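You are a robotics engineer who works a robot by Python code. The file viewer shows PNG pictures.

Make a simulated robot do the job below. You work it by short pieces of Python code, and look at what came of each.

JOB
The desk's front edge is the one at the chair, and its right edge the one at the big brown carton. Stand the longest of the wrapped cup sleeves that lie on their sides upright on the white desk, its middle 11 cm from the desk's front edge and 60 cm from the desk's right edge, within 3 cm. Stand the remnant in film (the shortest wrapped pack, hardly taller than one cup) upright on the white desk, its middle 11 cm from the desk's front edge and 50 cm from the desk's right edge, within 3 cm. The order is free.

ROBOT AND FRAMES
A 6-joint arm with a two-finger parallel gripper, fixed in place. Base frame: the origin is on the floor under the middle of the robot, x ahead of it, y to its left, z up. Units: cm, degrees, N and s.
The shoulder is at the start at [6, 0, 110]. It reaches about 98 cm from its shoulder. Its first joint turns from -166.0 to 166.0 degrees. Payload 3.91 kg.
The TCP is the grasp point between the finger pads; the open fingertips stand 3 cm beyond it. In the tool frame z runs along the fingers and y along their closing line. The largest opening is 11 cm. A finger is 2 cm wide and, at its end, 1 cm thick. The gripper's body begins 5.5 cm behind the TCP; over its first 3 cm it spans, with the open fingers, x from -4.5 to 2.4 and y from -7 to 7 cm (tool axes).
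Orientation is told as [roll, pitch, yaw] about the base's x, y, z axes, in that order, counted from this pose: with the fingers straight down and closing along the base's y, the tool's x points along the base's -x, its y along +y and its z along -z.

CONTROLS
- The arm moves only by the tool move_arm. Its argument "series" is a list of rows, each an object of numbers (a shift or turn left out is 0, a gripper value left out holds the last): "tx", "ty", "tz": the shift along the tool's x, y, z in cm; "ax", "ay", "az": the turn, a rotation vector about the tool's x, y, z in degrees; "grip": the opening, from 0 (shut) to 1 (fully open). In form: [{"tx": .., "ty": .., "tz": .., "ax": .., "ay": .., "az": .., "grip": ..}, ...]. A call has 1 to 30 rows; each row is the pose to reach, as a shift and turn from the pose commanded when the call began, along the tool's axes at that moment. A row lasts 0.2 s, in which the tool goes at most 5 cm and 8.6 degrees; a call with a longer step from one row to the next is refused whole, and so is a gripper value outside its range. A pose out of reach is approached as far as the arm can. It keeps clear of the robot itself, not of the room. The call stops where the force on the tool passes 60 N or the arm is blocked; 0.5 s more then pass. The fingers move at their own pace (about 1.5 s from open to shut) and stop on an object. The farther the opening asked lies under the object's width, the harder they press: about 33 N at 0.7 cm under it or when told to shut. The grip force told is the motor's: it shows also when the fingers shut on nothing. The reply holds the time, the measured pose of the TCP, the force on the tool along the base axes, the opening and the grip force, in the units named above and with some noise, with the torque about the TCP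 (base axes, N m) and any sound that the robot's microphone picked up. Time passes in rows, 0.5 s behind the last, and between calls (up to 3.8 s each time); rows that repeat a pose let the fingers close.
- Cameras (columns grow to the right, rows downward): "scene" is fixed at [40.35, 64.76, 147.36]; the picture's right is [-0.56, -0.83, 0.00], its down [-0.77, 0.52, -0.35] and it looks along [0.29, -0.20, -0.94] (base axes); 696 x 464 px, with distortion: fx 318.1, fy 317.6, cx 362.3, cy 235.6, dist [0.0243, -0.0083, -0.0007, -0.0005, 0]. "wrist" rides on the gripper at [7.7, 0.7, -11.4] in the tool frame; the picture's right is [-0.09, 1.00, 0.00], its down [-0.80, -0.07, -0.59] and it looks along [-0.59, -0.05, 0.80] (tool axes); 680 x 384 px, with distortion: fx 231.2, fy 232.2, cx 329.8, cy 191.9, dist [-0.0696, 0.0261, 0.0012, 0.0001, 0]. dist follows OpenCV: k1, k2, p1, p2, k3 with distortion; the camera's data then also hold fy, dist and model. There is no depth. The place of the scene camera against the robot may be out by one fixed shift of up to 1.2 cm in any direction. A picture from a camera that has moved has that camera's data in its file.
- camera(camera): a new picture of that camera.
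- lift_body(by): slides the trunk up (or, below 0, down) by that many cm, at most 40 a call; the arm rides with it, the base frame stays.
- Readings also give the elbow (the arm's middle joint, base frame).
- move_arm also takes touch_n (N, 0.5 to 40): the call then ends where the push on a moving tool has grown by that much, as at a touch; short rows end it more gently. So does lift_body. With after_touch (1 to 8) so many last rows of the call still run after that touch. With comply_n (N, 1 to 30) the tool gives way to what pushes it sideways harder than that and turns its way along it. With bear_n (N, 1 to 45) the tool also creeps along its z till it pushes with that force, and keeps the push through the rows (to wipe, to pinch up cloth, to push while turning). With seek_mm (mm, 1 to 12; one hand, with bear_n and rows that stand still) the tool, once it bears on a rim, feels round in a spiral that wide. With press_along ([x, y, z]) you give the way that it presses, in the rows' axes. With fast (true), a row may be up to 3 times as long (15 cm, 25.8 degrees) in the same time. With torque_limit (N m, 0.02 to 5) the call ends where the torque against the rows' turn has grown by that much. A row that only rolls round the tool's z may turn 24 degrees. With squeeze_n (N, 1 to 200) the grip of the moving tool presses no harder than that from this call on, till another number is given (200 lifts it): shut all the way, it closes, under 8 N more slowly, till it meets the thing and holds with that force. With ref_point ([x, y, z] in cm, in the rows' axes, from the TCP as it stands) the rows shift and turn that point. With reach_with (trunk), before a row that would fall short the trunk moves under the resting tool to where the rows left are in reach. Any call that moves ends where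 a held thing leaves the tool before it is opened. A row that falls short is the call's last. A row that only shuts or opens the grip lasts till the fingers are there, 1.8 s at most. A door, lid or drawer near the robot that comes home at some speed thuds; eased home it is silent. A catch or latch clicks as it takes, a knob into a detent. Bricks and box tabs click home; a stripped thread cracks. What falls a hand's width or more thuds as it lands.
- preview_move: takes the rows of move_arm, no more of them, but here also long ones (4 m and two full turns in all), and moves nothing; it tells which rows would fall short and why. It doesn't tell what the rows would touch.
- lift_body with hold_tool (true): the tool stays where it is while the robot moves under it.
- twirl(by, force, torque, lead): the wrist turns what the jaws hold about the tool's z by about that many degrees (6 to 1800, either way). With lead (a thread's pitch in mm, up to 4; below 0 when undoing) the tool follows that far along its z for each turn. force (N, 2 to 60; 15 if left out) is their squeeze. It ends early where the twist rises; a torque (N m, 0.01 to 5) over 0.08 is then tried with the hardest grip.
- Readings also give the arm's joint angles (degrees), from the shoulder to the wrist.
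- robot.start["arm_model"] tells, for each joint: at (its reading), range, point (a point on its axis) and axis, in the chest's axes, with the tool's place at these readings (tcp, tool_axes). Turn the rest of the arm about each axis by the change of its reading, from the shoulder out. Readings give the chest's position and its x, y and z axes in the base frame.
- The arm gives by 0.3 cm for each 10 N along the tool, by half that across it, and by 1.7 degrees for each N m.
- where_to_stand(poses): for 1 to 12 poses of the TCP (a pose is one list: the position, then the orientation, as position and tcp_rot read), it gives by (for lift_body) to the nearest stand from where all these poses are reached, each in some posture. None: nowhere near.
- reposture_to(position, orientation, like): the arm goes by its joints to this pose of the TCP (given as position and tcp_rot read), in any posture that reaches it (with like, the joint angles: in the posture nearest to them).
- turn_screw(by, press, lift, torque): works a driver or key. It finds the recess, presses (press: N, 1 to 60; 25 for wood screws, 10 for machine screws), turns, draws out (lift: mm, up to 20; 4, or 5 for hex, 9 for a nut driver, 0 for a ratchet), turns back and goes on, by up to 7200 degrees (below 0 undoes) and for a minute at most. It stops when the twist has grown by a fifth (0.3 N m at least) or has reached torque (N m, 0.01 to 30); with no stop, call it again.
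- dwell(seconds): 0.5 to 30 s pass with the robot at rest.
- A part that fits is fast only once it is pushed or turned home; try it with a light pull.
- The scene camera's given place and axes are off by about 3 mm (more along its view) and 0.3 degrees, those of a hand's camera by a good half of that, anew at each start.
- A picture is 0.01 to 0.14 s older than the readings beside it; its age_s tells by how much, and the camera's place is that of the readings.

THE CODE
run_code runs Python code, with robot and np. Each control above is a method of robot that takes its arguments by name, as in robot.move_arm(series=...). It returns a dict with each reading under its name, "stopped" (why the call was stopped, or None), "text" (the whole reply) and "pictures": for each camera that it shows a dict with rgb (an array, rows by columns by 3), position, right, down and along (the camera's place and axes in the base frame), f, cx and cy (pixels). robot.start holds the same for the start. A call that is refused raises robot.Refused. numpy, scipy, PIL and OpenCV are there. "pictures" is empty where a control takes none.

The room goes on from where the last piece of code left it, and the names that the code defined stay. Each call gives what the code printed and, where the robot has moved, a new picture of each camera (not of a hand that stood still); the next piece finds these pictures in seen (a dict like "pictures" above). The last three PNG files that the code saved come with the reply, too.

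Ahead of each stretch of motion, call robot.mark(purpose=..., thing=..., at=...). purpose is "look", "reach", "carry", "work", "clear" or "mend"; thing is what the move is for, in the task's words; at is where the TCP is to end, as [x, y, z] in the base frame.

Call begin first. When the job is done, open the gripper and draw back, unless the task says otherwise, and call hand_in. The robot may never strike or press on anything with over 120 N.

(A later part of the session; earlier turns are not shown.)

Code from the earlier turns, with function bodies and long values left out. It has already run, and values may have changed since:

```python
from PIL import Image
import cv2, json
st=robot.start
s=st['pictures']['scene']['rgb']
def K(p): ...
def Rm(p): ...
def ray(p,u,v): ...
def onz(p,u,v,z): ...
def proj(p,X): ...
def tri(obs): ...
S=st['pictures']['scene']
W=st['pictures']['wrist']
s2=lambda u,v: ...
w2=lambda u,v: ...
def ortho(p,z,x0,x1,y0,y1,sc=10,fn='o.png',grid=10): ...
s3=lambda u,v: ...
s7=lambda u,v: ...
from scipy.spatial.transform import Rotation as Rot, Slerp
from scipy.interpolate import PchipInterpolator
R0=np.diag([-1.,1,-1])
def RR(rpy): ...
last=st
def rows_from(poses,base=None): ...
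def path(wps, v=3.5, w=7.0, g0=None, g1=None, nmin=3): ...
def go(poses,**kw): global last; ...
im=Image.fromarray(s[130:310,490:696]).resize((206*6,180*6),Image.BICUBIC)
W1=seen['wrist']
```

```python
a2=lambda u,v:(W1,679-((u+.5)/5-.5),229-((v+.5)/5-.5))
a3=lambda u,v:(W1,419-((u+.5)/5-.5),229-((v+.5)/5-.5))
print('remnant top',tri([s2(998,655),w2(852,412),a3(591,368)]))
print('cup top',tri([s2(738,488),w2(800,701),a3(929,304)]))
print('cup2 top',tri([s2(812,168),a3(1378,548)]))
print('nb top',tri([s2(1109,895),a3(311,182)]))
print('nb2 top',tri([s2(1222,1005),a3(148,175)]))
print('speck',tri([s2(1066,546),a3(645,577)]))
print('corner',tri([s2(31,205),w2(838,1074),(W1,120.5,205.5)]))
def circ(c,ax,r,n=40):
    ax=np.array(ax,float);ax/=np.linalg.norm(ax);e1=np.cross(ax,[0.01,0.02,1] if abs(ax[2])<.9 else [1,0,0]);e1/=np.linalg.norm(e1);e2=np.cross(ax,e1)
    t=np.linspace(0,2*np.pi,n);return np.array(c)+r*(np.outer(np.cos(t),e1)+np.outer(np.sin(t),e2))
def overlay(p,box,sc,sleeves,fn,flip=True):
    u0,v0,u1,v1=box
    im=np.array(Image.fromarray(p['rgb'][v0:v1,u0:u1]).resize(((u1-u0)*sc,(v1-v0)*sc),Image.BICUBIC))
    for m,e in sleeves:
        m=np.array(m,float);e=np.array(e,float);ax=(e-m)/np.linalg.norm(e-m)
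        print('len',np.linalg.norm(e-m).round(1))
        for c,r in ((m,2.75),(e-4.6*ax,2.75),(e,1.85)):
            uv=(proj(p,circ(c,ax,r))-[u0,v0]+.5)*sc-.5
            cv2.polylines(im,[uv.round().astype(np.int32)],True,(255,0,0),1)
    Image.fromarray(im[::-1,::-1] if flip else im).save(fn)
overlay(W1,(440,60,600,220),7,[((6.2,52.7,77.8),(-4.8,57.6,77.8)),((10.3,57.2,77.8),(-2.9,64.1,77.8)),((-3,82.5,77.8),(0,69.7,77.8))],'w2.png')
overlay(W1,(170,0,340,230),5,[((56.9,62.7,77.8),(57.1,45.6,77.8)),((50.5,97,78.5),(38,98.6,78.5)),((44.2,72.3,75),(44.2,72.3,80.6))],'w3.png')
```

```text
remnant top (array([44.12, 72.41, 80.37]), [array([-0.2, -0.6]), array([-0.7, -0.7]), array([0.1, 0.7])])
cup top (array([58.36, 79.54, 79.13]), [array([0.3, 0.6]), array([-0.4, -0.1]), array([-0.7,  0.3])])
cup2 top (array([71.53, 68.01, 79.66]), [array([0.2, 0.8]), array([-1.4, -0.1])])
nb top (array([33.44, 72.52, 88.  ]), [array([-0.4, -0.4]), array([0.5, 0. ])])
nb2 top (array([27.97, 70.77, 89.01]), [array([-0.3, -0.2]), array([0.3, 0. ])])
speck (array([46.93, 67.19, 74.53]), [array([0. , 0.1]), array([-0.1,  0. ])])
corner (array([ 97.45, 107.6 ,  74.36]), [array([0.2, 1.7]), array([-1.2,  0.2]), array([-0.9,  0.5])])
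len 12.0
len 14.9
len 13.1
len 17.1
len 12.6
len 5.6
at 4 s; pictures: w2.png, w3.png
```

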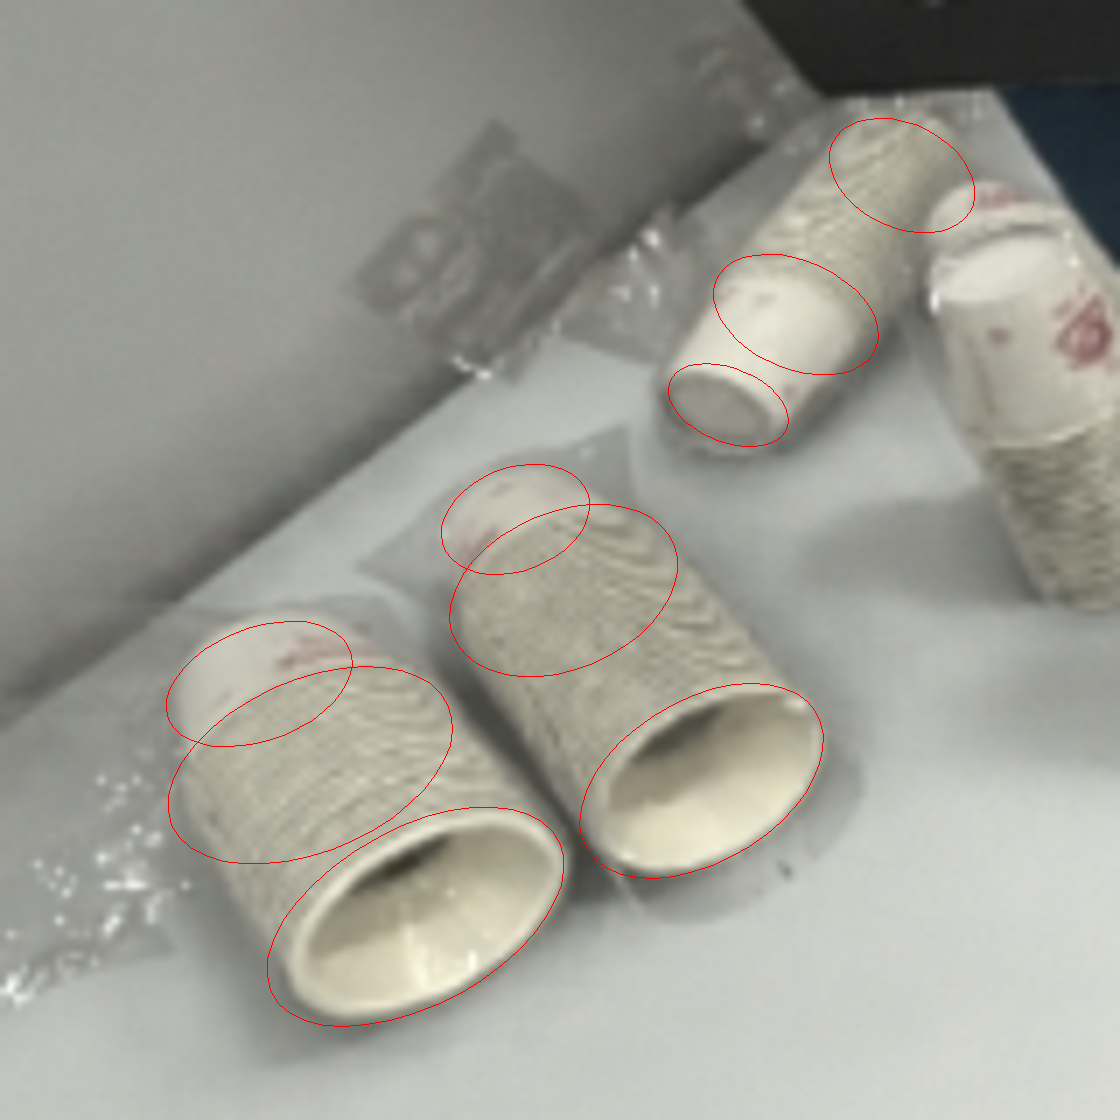

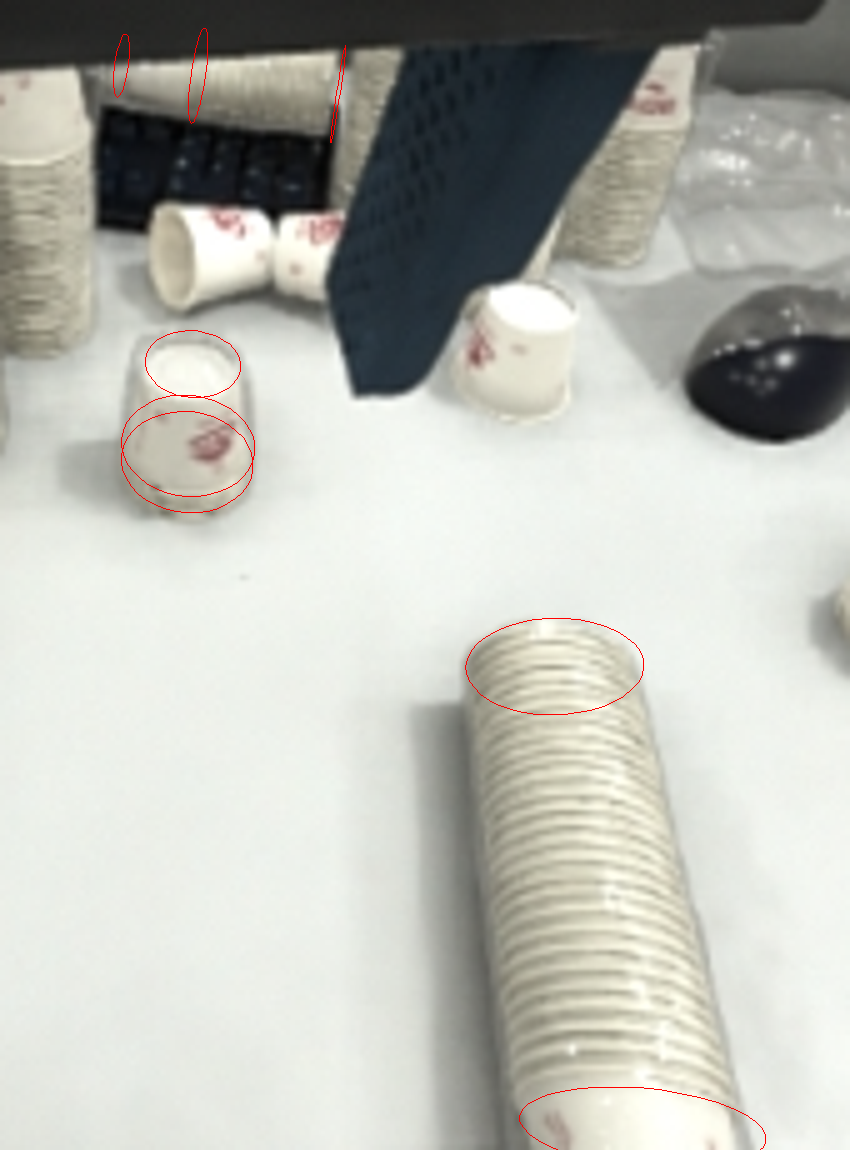

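```python
robot.mark(purpose="reach",thing="remnant in film",at=[44.4,71,78.2])
go(path([[45,63,103,0,-33,105]],v=3.0,w=5))
W2=robot.camera(camera='wrist')['pictures']['wrist']
Image.fromarray(W2['rgb'][20:230,220:560][::-1,::-1]).resize((340*4,210*4),Image.BICUBIC).save('w2.png')
ortho(W2,77.5,-20,100,50,120,10)
```

```text
time_s: 5.4
position: [44.91, 62.92, 103.17]
tcp_rot: [0.1, -33.0, 104.9]
force: [-1.1, 0.3, 0.1]
torque: [-0.01, -0.01, 0.0]
finger_gap: 8.2
grip_force: 0.1
joint angles: [-51.3, 47.8, 0.0, 69.6, 36.4, 47.6, -75.0]
elbow: [26.11, 25.14, 134.1]
joints allow a turn about the tool's z of: [240.0, -90.0]
trunk travel left (down, up): [-52.5, 8.5]
chest position: [-0.04, 0.08, 110.04]
chest axes: [[1.0, -0.0001, -0.0002], [0.0001, 1.0, -0.0002], [0.0002, 0.0002, 1.0]]
at 5 s; pictures: scene, wrist, w2.png, o.png
```

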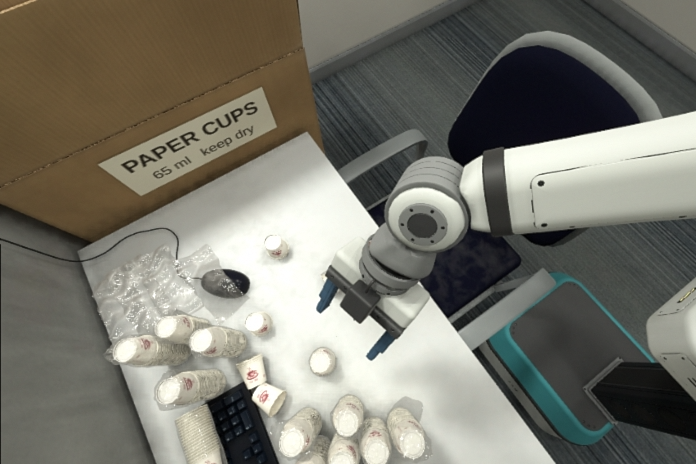

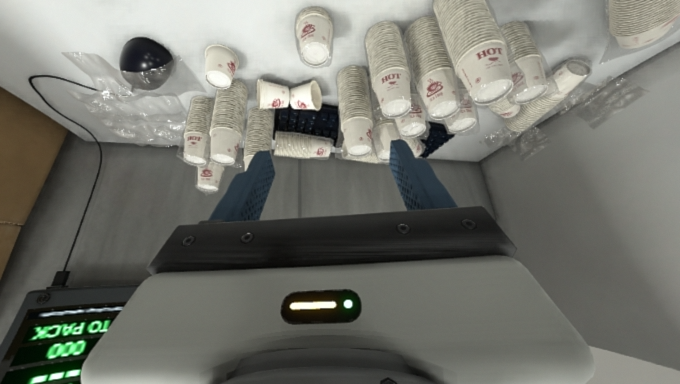

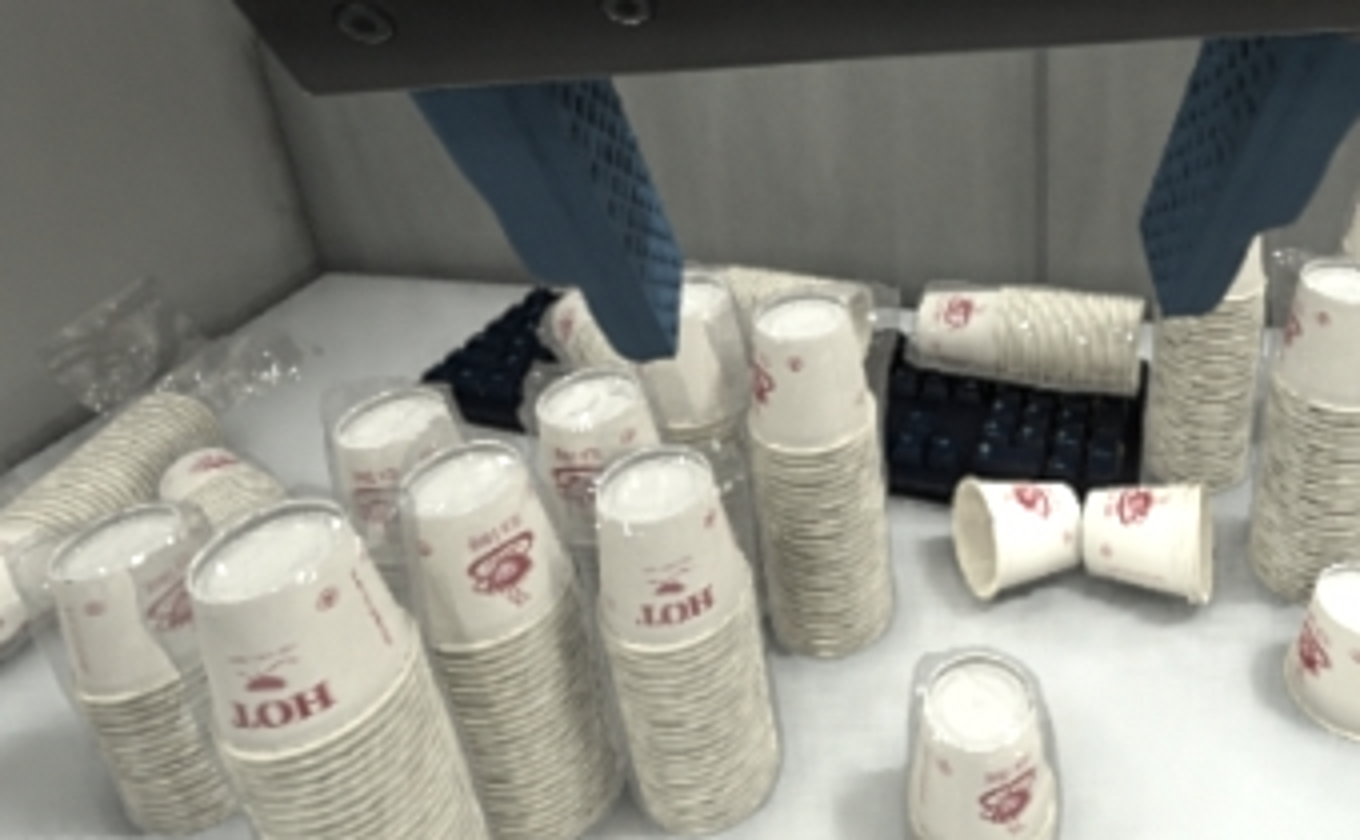

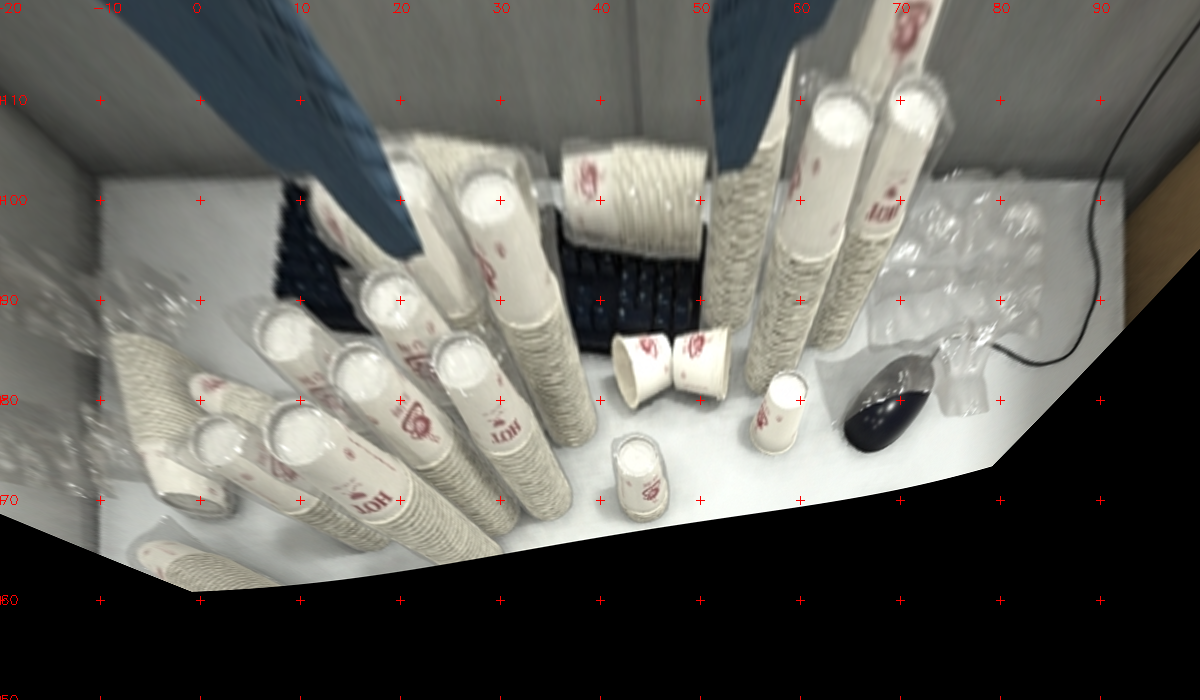

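```python
Ws=[robot.camera(camera='wrist')['pictures']['wrist']['rgb'].astype(float) for i in range(5)]
W2a=dict(W2);W2a['rgb']=np.mean(Ws,0).astype(np.uint8)
b2=lambda u,v:(W2,559-((u+.5)/4-.5),229-((v+.5)/4-.5))
print('remnant top',tri([s2(998,655),w2(852,412),a3(591,368),b2(978,700)]))
print('F narrow end top',tri([a2(1100,182),b2(200,450)]))
for z in (74.5,77.2): print('F mouth corner',onz(*a2(1255,368),z).round(1))
for z in (79,80,82): print(z,'G right',onz(*b2(868,295),z).round(1),'G left',onz(*b2(690,265),z).round(1),'H tip',onz(*b2(555,315),z).round(1))
Image.fromarray(W2a['rgb'][100:180,320:450][::-1,::-1]).resize((130*10,80*10),Image.BICUBIC).save('w2.png')
Image.fromarray(W1['rgb'][150:225,310:480][::-1,::-1]).resize((170*8,75*8),Image.BICUBIC).save('w3.png')
ortho(W2a,77.2,-15,60,60,112,16)
```

```text
remnant top (array([44.09, 72.36, 80.36]), [array([ 0.1, -0.7]), array([-1. , -0.8]), array([0.3, 0.5]), array([-0.6,  0.9])])
F narrow end top (array([ 3.59, 79.61, 80.13]), [array([0. , 0.2]), array([-0.1, -0.2])])
F mouth corner [14.1 73.6 74.5]
F mouth corner [16.3 71.2 77.2]
79 G right [ 33.2 101.   79. ] G left [ 19.7 103.7  79. ] H tip [13.6 96.2 79. ]
80 G right [33.7 99.3 80. ] G left [ 20.6 101.9  80. ] H tip [14.8 94.6 80. ]
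82 G right [34.6 95.8 82. ] G left [22.5 98.3 82. ] H tip [17.1 91.5 82. ]
at 5 s; pictures: w2.png, w3.png, o.png
```

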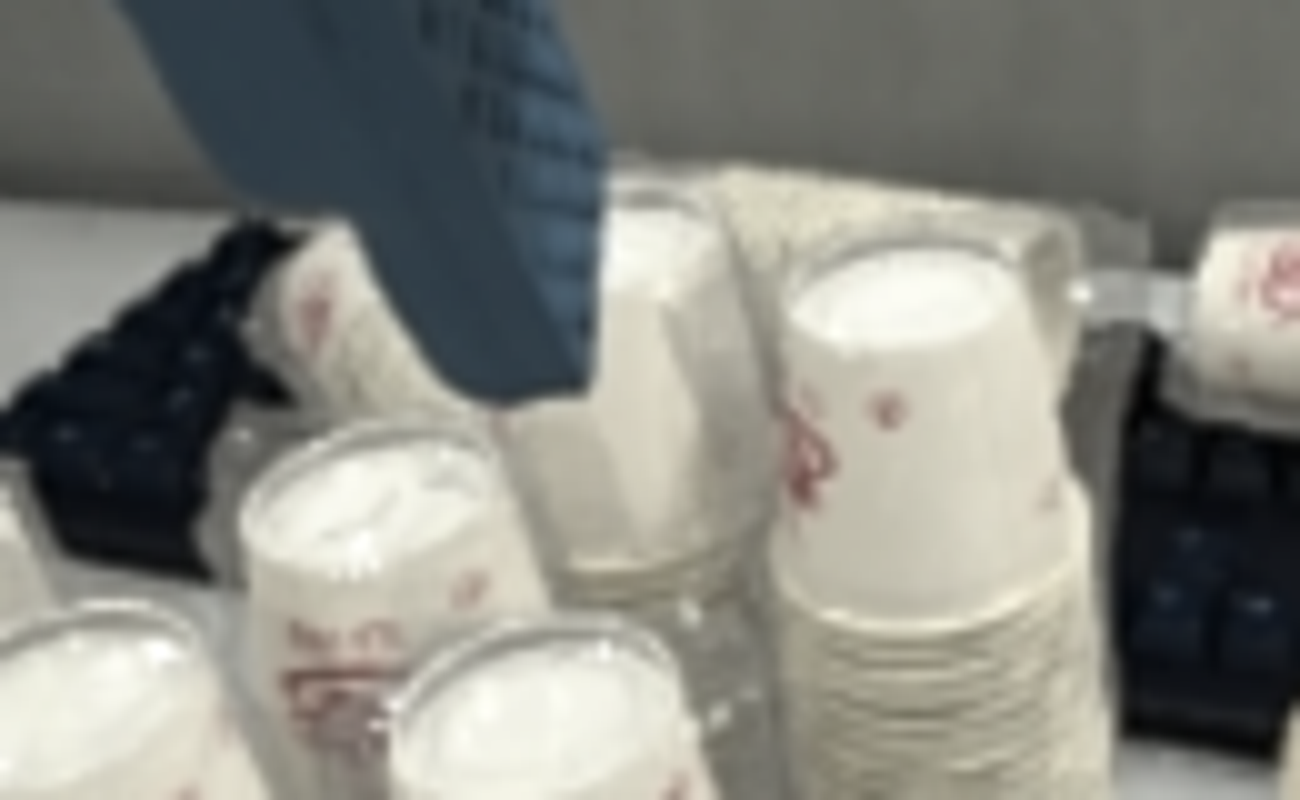

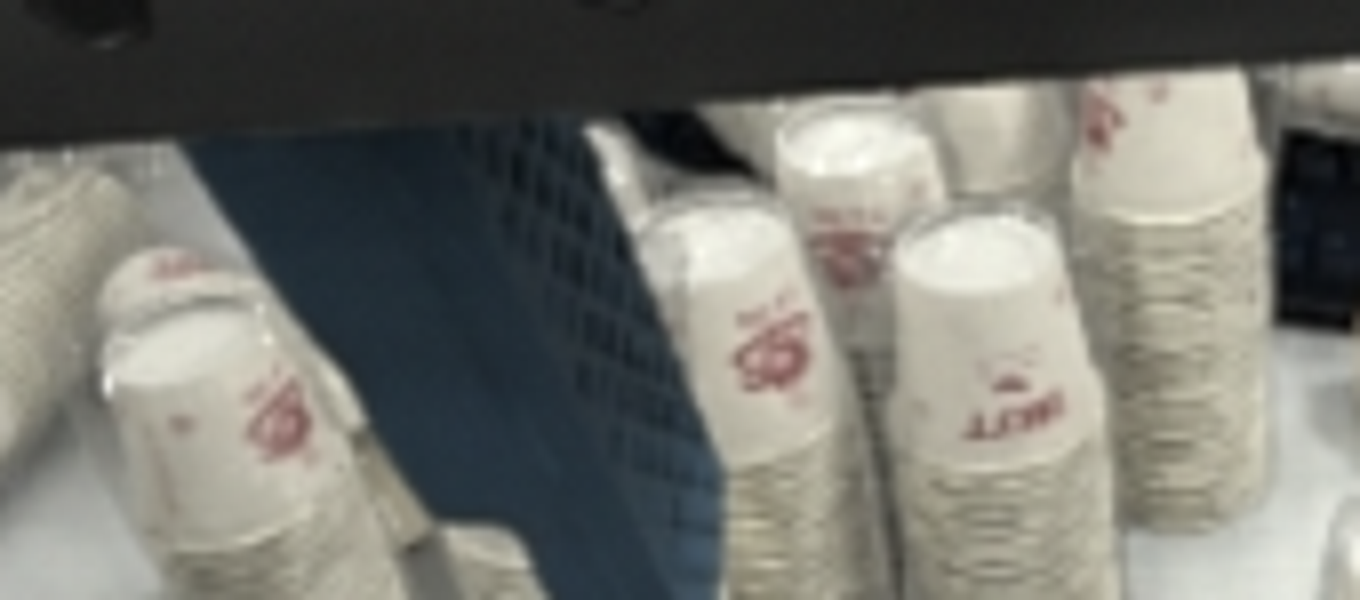

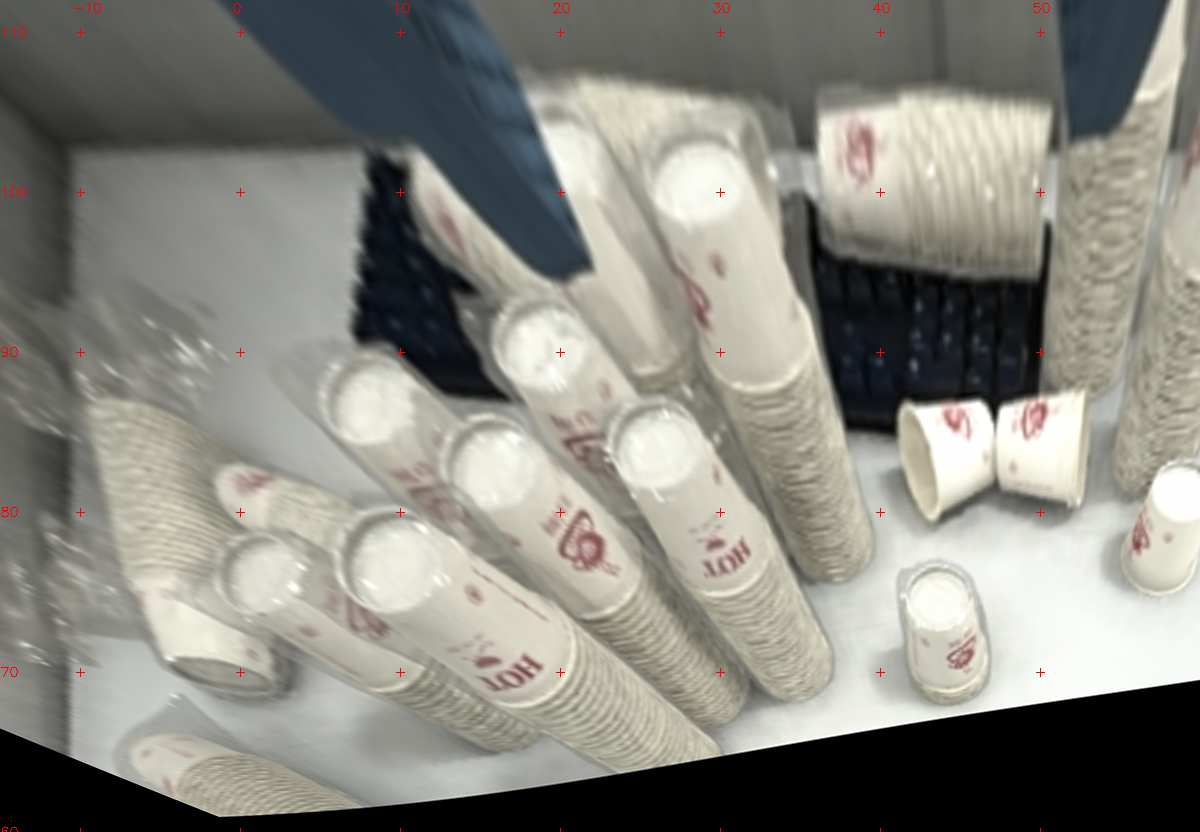

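```python
robot.mark(purpose="reach",thing="remnant in film",at=[44.3,71.5,78.6])
go(path([[45.4,67.0,87.5,0,-44,105],[44.3,71.5,78.6,0,-45,105]],v=2.6,w=5))
```

```text
time_s: 8.1
position: [44.51, 71.63, 78.48]
tcp_rot: [-0.1, -44.7, 105.5]
force: [0.2, 0.1, -0.3]
torque: [0.02, 0.01, 0.01]
finger_gap: 8.2
grip_force: 0.1
joint angles: [-53.9, 80.2, 0.0, 48.1, 62.6, 38.2, -98.3]
elbow: [29.45, 32.47, 113.16]
joints allow a turn about the tool's z of: [270.0, -70.0]
trunk travel left (down, up): [-52.5, 8.5]
chest position: [-0.05, 0.07, 110.05]
chest axes: [[1.0, 0.0, -0.0001], [0.0, 1.0, -0.0002], [0.0001, 0.0002, 1.0]]
at 8 s; pictures: scene, wrist
```

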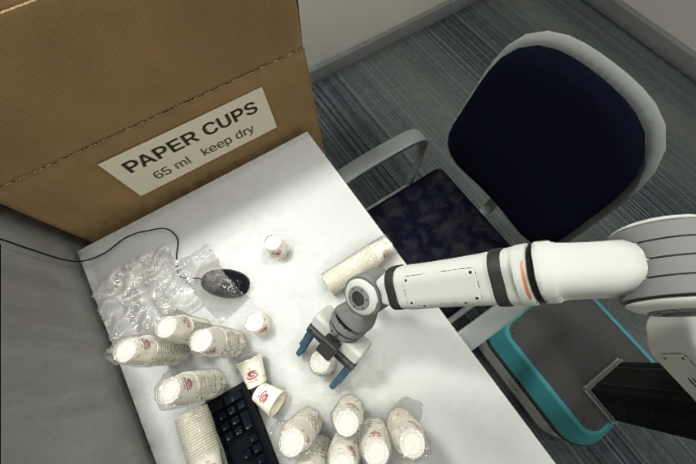

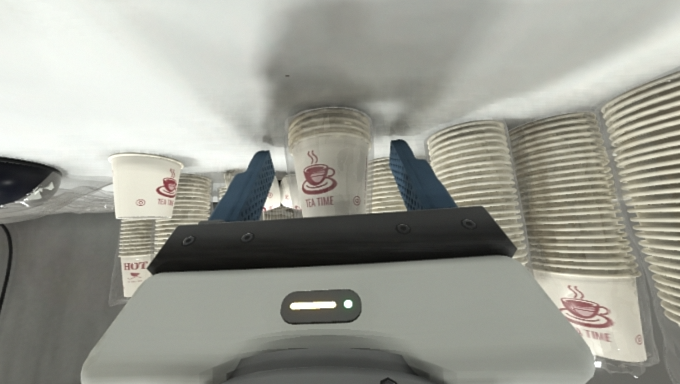

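```python
W3=seen['wrist']
print('speck',tri([s2(1066,546),a3(645,577),(W3,287,75.5)]))
robot.mark(purpose="reach",thing="remnant in film",at=[44.5,71.6,78.5])
last=robot.move_arm(series=[{"grip":0.0}],squeeze_n=8);print(last['text'])
```

```text
speck (array([46.9 , 67.14, 74.74]), [array([ 0.2, -0. ]), array([-0. ,  0.5]), array([-0.7, -1.6])])
time_s: 10.7
position: [44.49, 71.66, 78.49]
tcp_rot: [-0.5, -44.9, 105.5]
force: [-0.7, -0.3, 0.3]
mean force: [-0.04, 0.04, 0.07]
torque: [-0.01, 0.0, 0.02]
finger_gap: 5.14
grip_force: 7.5
joint angles: [-53.9, 80.1, 0.0, 48.4, 63.2, 37.9, -98.9]
elbow: [29.53, 32.14, 113.3]
joints allow a turn about the tool's z of: [270.0, -70.0]
trunk travel left (down, up): [-52.5, 8.5]
chest position: [-0.05, 0.06, 110.04]
chest axes: [[1.0, 0.0, -0.0001], [0.0, 1.0, -0.0001], [0.0001, 0.0001, 1.0]]
at 11 s; pictures: scene, wrist
```

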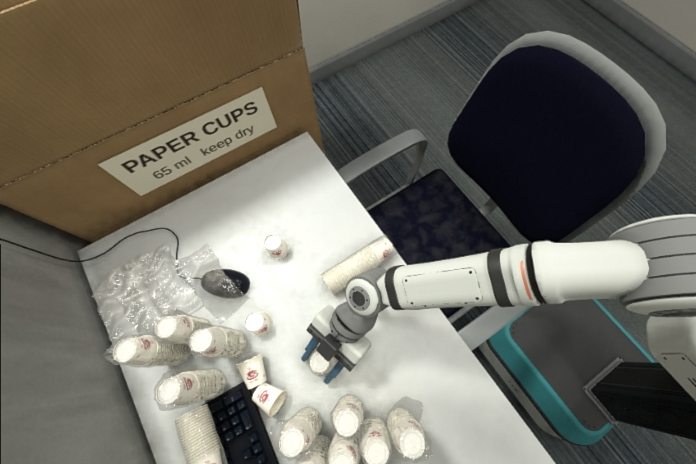

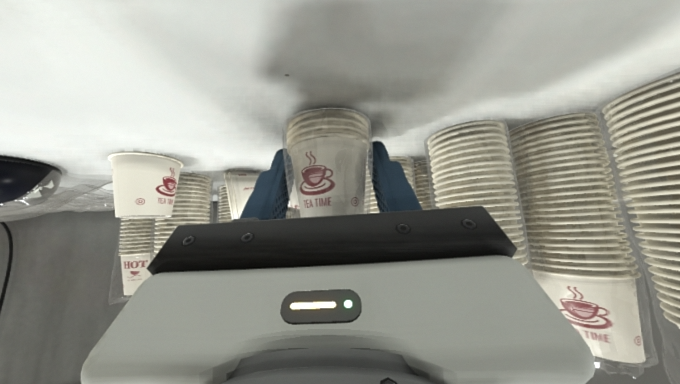

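```python
robot.mark(purpose="carry",thing="remnant in film",at=[47.2,55.1,78.5])
go(path([[44.7,69.5,82,0,-45,103],[46.7,58,82.3,0,-45,92],[47.2,55.1,79.5,0,-45,90]],v=2.8,w=5))
R=RR([0,-45,90])
go([([47.2,55.1,z],R,None) for z in (79.15,78.85,78.6,78.4,78.3)],touch_n=2.0)
```

```text
time_s: 13.2
position: [47.01, 55.02, 79.58]
tcp_rot: [0.4, -45.0, 89.5]
force: [0.8, 0.0, -0.4]
torque: [-0.01, 0.01, 0.0]
finger_gap: 5.14
grip_force: 7.7
joint angles: [-44.6, 62.5, 0.0, 89.9, 102.5, 31.1, -139.9]
elbow: [32.66, 25.97, 125.21]
joints allow a turn about the tool's z of: [310.0, -30.0]
trunk travel left (down, up): [-52.5, 8.5]
chest position: [-0.06, 0.06, 110.05]
chest axes: [[1.0, 0.0, 0.0], [0.0, 1.0, -0.0001], [0.0, 0.0001, 1.0]]
time_s: 14.7
position: [47.23, 55.11, 78.53]
tcp_rot: [0.4, -45.0, 89.5]
force: [0.2, -0.2, 0.3]
torque: [0.04, -0.02, 0.01]
finger_gap: 5.14
grip_force: 8.4
joint angles: [-44.6, 64.0, 0.0, 88.7, 102.9, 31.2, -140.4]
elbow: [32.71, 26.35, 124.23]
joints allow a turn about the tool's z of: [310.0, -30.0]
trunk travel left (down, up): [-52.5, 8.5]
chest position: [-0.05, 0.06, 110.04]
chest axes: [[1.0, 0.0, -0.0001], [0.0, 1.0, -0.0001], [0.0001, 0.0001, 1.0]]
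stopped in row 5: the force on the tool changed by as much as was asked; the commanded pose now lies on the row's line, as far along as the tool got
at 15 s; pictures: scene, wrist
```

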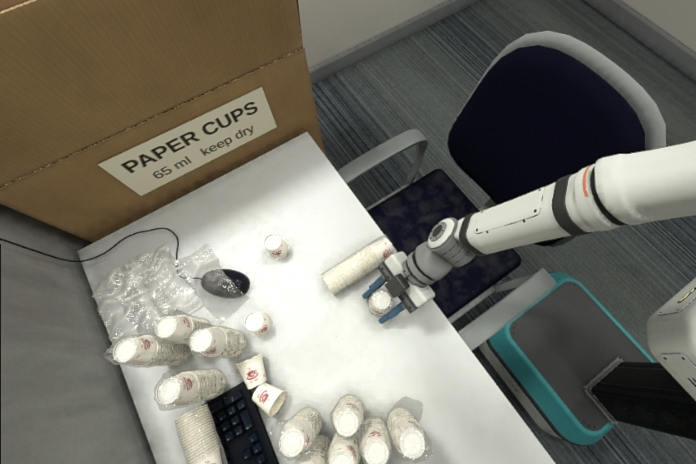

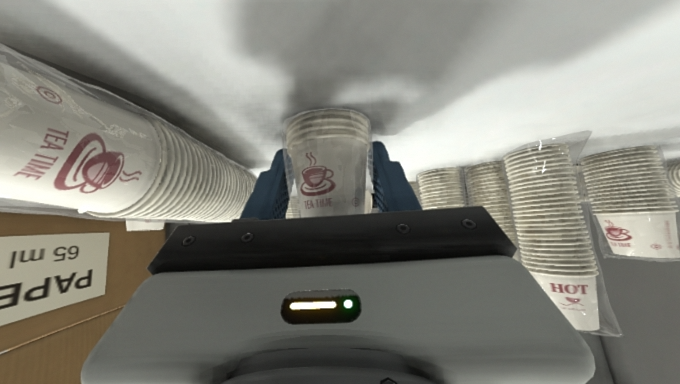

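```python
W4=seen['wrist'];S4=seen['scene']
from scipy.optimize import least_squares
am=st['arm_model']
def fk(q):
    T=np.eye(4);pts=[]
    for i in range(7):
        if i==2: continue
        a=np.array(am['axis'][i]);p=np.array(am['point'][i]);pts.append(T[:3,:3]@p+T[:3,3]+[-.05,.06,110.04])
        Rj=Rot.from_rotvec(a/np.linalg.norm(a)*np.radians(q[i]-am['at'][i])).as_matrix()
        M=np.eye(4);M[:3,:3]=Rj;M[:3,3]=p-Rj@p;T=T@M
    return T[:3,:3]@am['tcp']+T[:3,3]+[-.05,.06,110.04],T[:3,:3]@np.array(am['tool_axes']).T,pts
def ik(p,R,q0):
    def f(q):
        a,b,_=fk(q);return np.r_[a-p,Rot.from_matrix(b@R.T).as_rotvec()*30,q[2]]
    r=least_squares(f,q0);return r.x,r.cost
q=np.array(last['joint angles']);print(fk(q)[0])
q,_=ik([57.05,52.2,78.4],RR([0,-43,90]),q);print('grasp',q.round())
for yf in (30,15,0,-15):
    print('final yaw',yf);qq=q.copy()
    for s_ in np.linspace(0,1,9):
        p=np.array([57,52,90])*(1-s_)+np.array([38,56,90])*s_
        qq,c=ik(p,RR([0,-43+90*s_,90+(yf-90)*s_]),qq);print('  ',qq.round(),round(c,3))
    qq,c=ik([38,56,85],RR([0,47,yf]),qq);print('  end',qq.round(),round(c,3))
E=((57.0,62.9,77.3),(57.1,45.7,77.3))
overlay(W4,(0,30,300,260),4,[E],'w2.png')
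overlay(S,(300,210,420,310),9,[E],'s3.png',flip=False)
overlay(W1,(170,0,280,120),8,[E],'w3.png')
```

```text
[47.14825151 55.22936978 78.55580308]
grasp [ -37.   69.    0.   74.   79.   34. -121.]
final yaw 30
   [ -37.   56.    0.   80.   69.   36. -109.] 0.0
   [-41.  53.  -0.  82.  47.  28. -80.] 0.0
   [-46.  53.   0.  80.  19.  31. -44.] 0.0
   [-50.  54.  -0.  74.   4.  43. -21.] 0.0
   [-52.  58.   0.  66.  -0.  58.  -7.] 0.0
   [-54.  64.   0.  55.   0.  75.   1.] 0.0
   [-55.  71.  -0.  42.   4.  91.   9.] 0.0
   [-55.  80.   0.  27.  11. 108.  18.] 0.0
   [-55.  89.   0.  11.  21. 122.  29.] 0.178
  end [-55.  93.   0.  11.  20. 118.  27.] 0.57
final yaw 15
   [ -37.   56.    0.   80.   69.   36. -109.] 0.0
   [-42.  53.   0.  83.  47.  27. -79.] 0.0
   [-46.  52.  -0.  80.  17.  30. -39.] 0.0
   [-50.  54.  -0.  74.   3.  42. -14.] 0.0
   [-52.  58.   0.  66.   0.  58.  -0.] 0.0
   [-54.  63.   0.  55.   2.  74.   9.] 0.0
   [-54.  70.   0.  45.   8.  89.  18.] 0.0
   [-53.  75.   0.  36.  17. 101.  27.] 0.0
   [-52.  79.  -0.  32.  28. 107.  36.] 0.0
  end [-52.  85.   0.  27.  27. 106.  35.] 0.0
final yaw 0
   [ -37.   56.    0.   80.   69.   36. -109.] 0.0
   [-42.  53.  -0.  83.  47.  25. -77.] 0.0
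   [-47.  52.   0.  81.  15.  29. -33.] 0.0
   [-50.  54.   0.  74.   1.  42.  -7.] 0.0
   [-52.  58.   0.  66.   0.  58.   7.] 0.0
   [-53.  63.   0.  56.   5.  73.  17.] 0.0
   [-52.  68.   0.  48.  12.  85.  27.] 0.0
   [-51.  71.   0.  45.  22.  93.  35.] 0.0
   [-50.  72.  -0.  48.  34.  94.  42.] 0.0
  end [-50.  77.  -0.  45.  34.  92.  40.] 0.0
final yaw -15
   [ -37.   56.    0.   80.   69.   36. -109.] 0.0
   [-42.  52.  -0.  84.  47.  24. -75.] 0.0
   [-47.  52.  -0.  81.  12.  28. -27.] 0.0
   [-51.  54.   0.  74.   0.  42.  -0.] 0.0
   [-52.  58.  -0.  66.   1.  58.  14.] 0.0
   [-52.  63.   0.  57.   7.  72.  25.] 0.0
   [-51.  66.   0.  52.  16.  81.  35.] 0.0
   [-50.  67.  -0.  54.  27.  84.  43.] 0.0
   [-48.  66.  -0.  61.  41.  82.  46.] 0.0
  end [-48.  71.   0.  59.  42.  79.  44.] 0.0
len 17.2
len 17.2
len 17.2
at 15 s; pictures: w2.png, s3.png, w3.png
```

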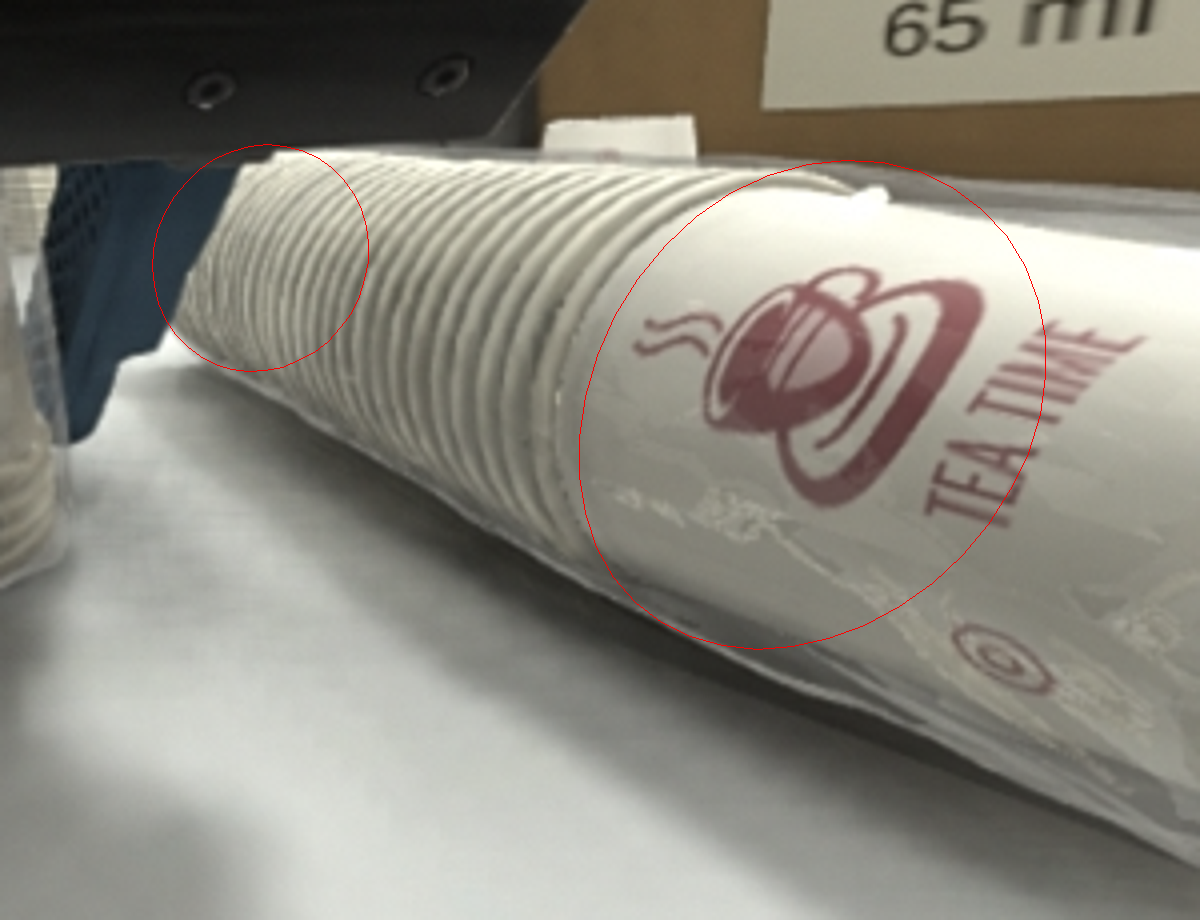

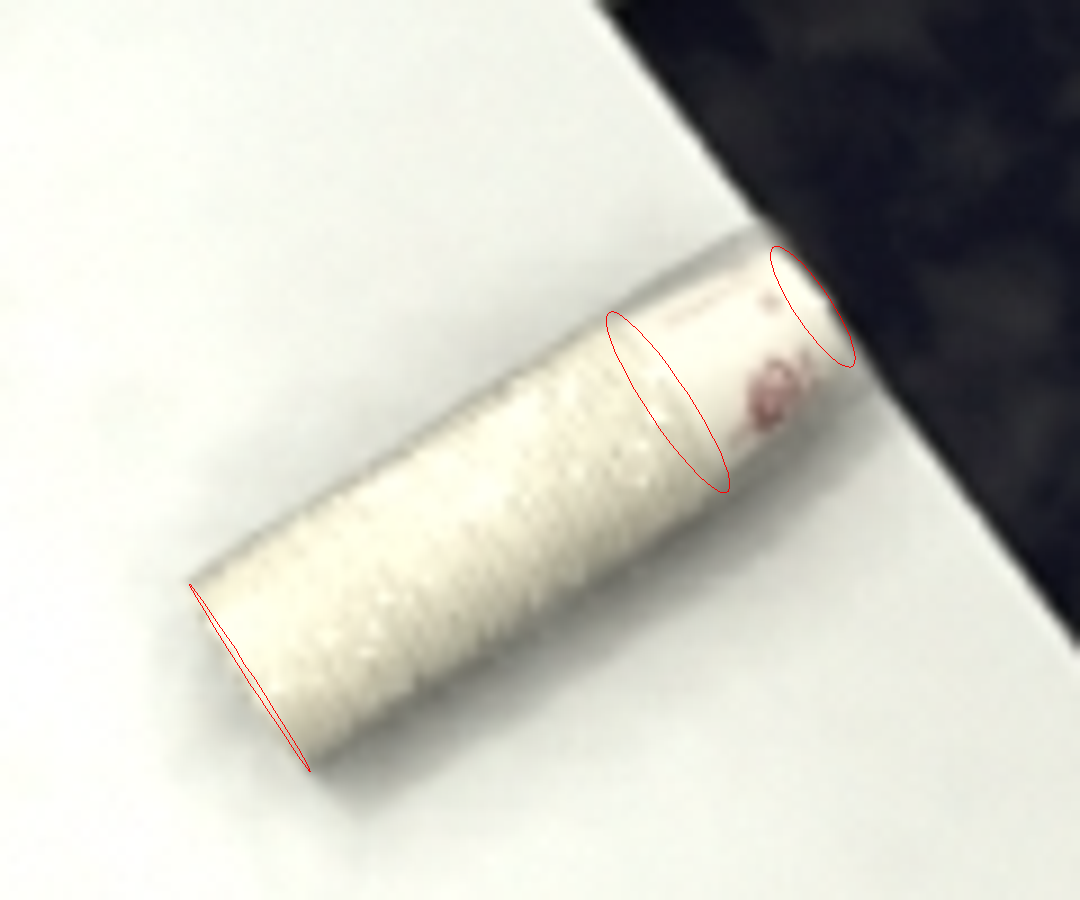

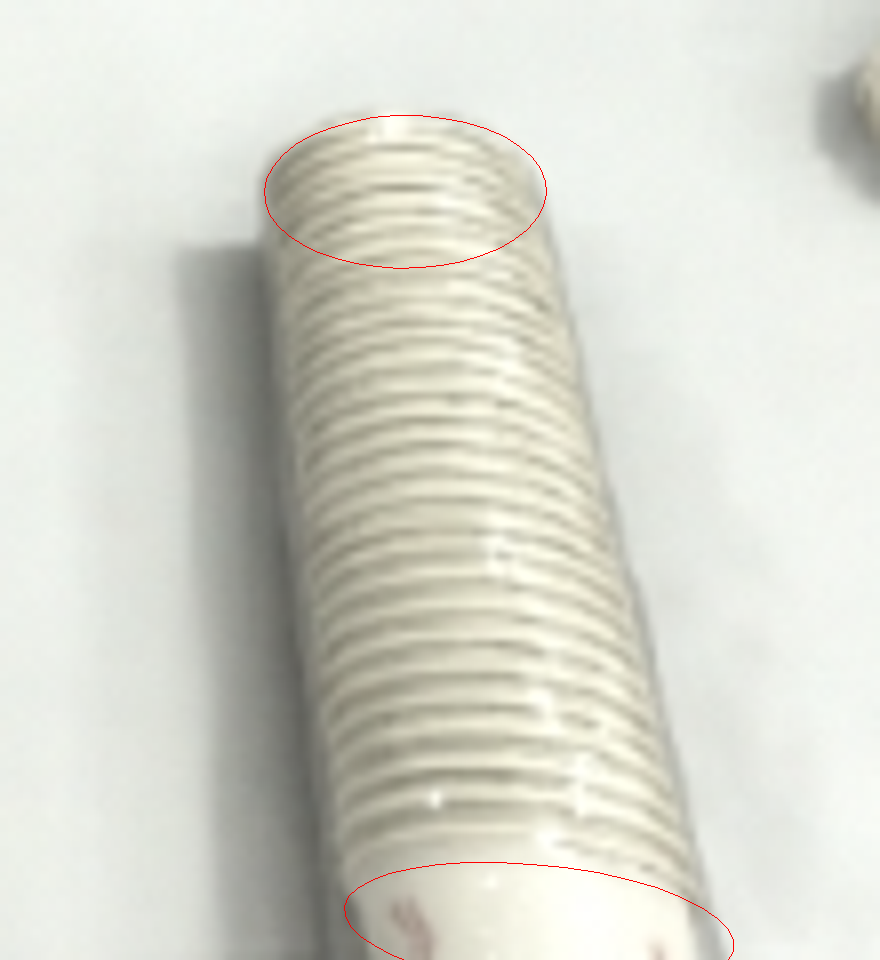

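```python
robot.mark(purpose="clear",thing="remnant in film",at=[47.4,50.5,85])
last=robot.move_arm(series=[{"grip":0.70}]);print(last['finger_gap'],last['position'])
P=path([[47.3,52.2,82.7,0,-44,90],[48.8,49.6,86,0,-43,90],[55.3,48.8,86.3,0,-41,90],[57.0,50.0,83.3,0,-41,90],[57.05,52.2,78.5,0,-41,90]],v=2.6,w=5,g1=0.70)
for p,R,g in P: print(p.round(1))
robot.mark(purpose="reach",thing="longest lying cup sleeve",at=[57.05,52.2,78.5])
go(P)
```

```text
7.65 [47.24, 55.1, 78.58]
[47.2 54.6 79.4]
[47.3 53.4 81. ]
[47.3 52.  83. ]
[47.8 50.6 84.9]
[49.4 49.4 86.1]
[51.8 49.  86.2]
[54.2 48.8 86.3]
[56.2 49.1 85.5]
[57.  50.  83.4]
[57.  51.  81.1]
[57.  51.8 79.4]
[57.  52.2 78.5]
time_s: 18.4
position: [57.04, 52.18, 78.52]
tcp_rot: [-0.2, -40.3, 90.4]
force: [-0.6, -0.9, -0.3]
torque: [-0.04, -0.01, 0.02]
finger_gap: 7.65
grip_force: 0.0
joint angles: [-37.4, 68.5, 0.0, 74.0, 73.5, 32.5, -115.9]
elbow: [36.68, 23.47, 121.38]
joints allow a turn about the tool's z of: [290.0, -50.0]
trunk travel left (down, up): [-52.5, 8.5]
chest position: [-0.05, 0.05, 110.05]
chest axes: [[1.0, 0.0, -0.0001], [0.0, 1.0, 0.0], [0.0001, 0.0, 1.0]]
at 18 s; pictures: scene, wrist
```

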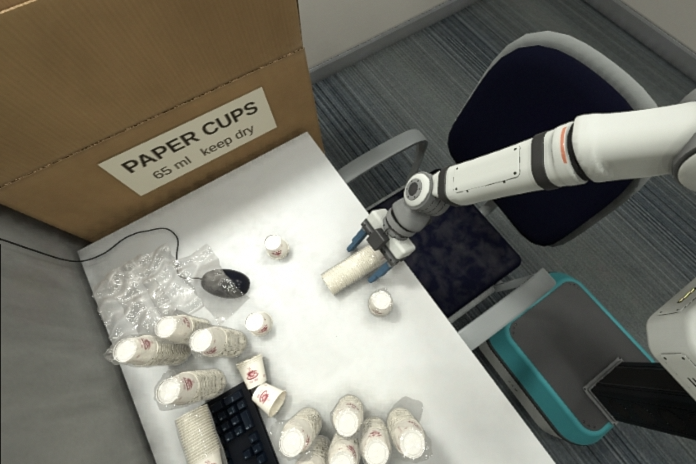

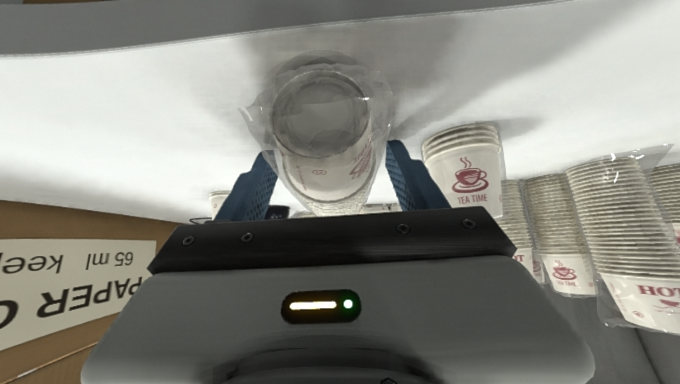

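```python
W5=seen['wrist'];S5=seen['scene']
robot.mark(purpose="reach",thing="longest lying cup sleeve",at=[57.05,52.2,78.5])
last=robot.move_arm(series=[{"grip":0.0}],squeeze_n=13);print(last['text'])
G=last
print('remnant',onz(S5,380.5,301.5,80.4))
```

```text
time_s: 20.5
position: [56.97, 52.23, 78.5]
tcp_rot: [-0.1, -40.4, 90.3]
force: [-0.4, -1.4, -0.1]
mean force: [0.0, -0.01, -0.05]
torque: [0.0, 0.01, -0.03]
finger_gap: 5.04
grip_force: 11.9
joint angles: [-37.4, 68.5, 0.0, 74.0, 73.5, 32.5, -115.8]
elbow: [36.71, 23.64, 120.94]
joints allow a turn about the tool's z of: [290.0, -50.0]
trunk travel left (down, up): [-52.5, 8.5]
chest position: [-0.04, 0.06, 110.04]
chest axes: [[1.0, 0.0, -0.0002], [0.0, 1.0, -0.0001], [0.0002, 0.0001, 1.0]]
remnant [47.04983372 55.64597415 80.4       ]
at 21 s; pictures: scene, wrist
```

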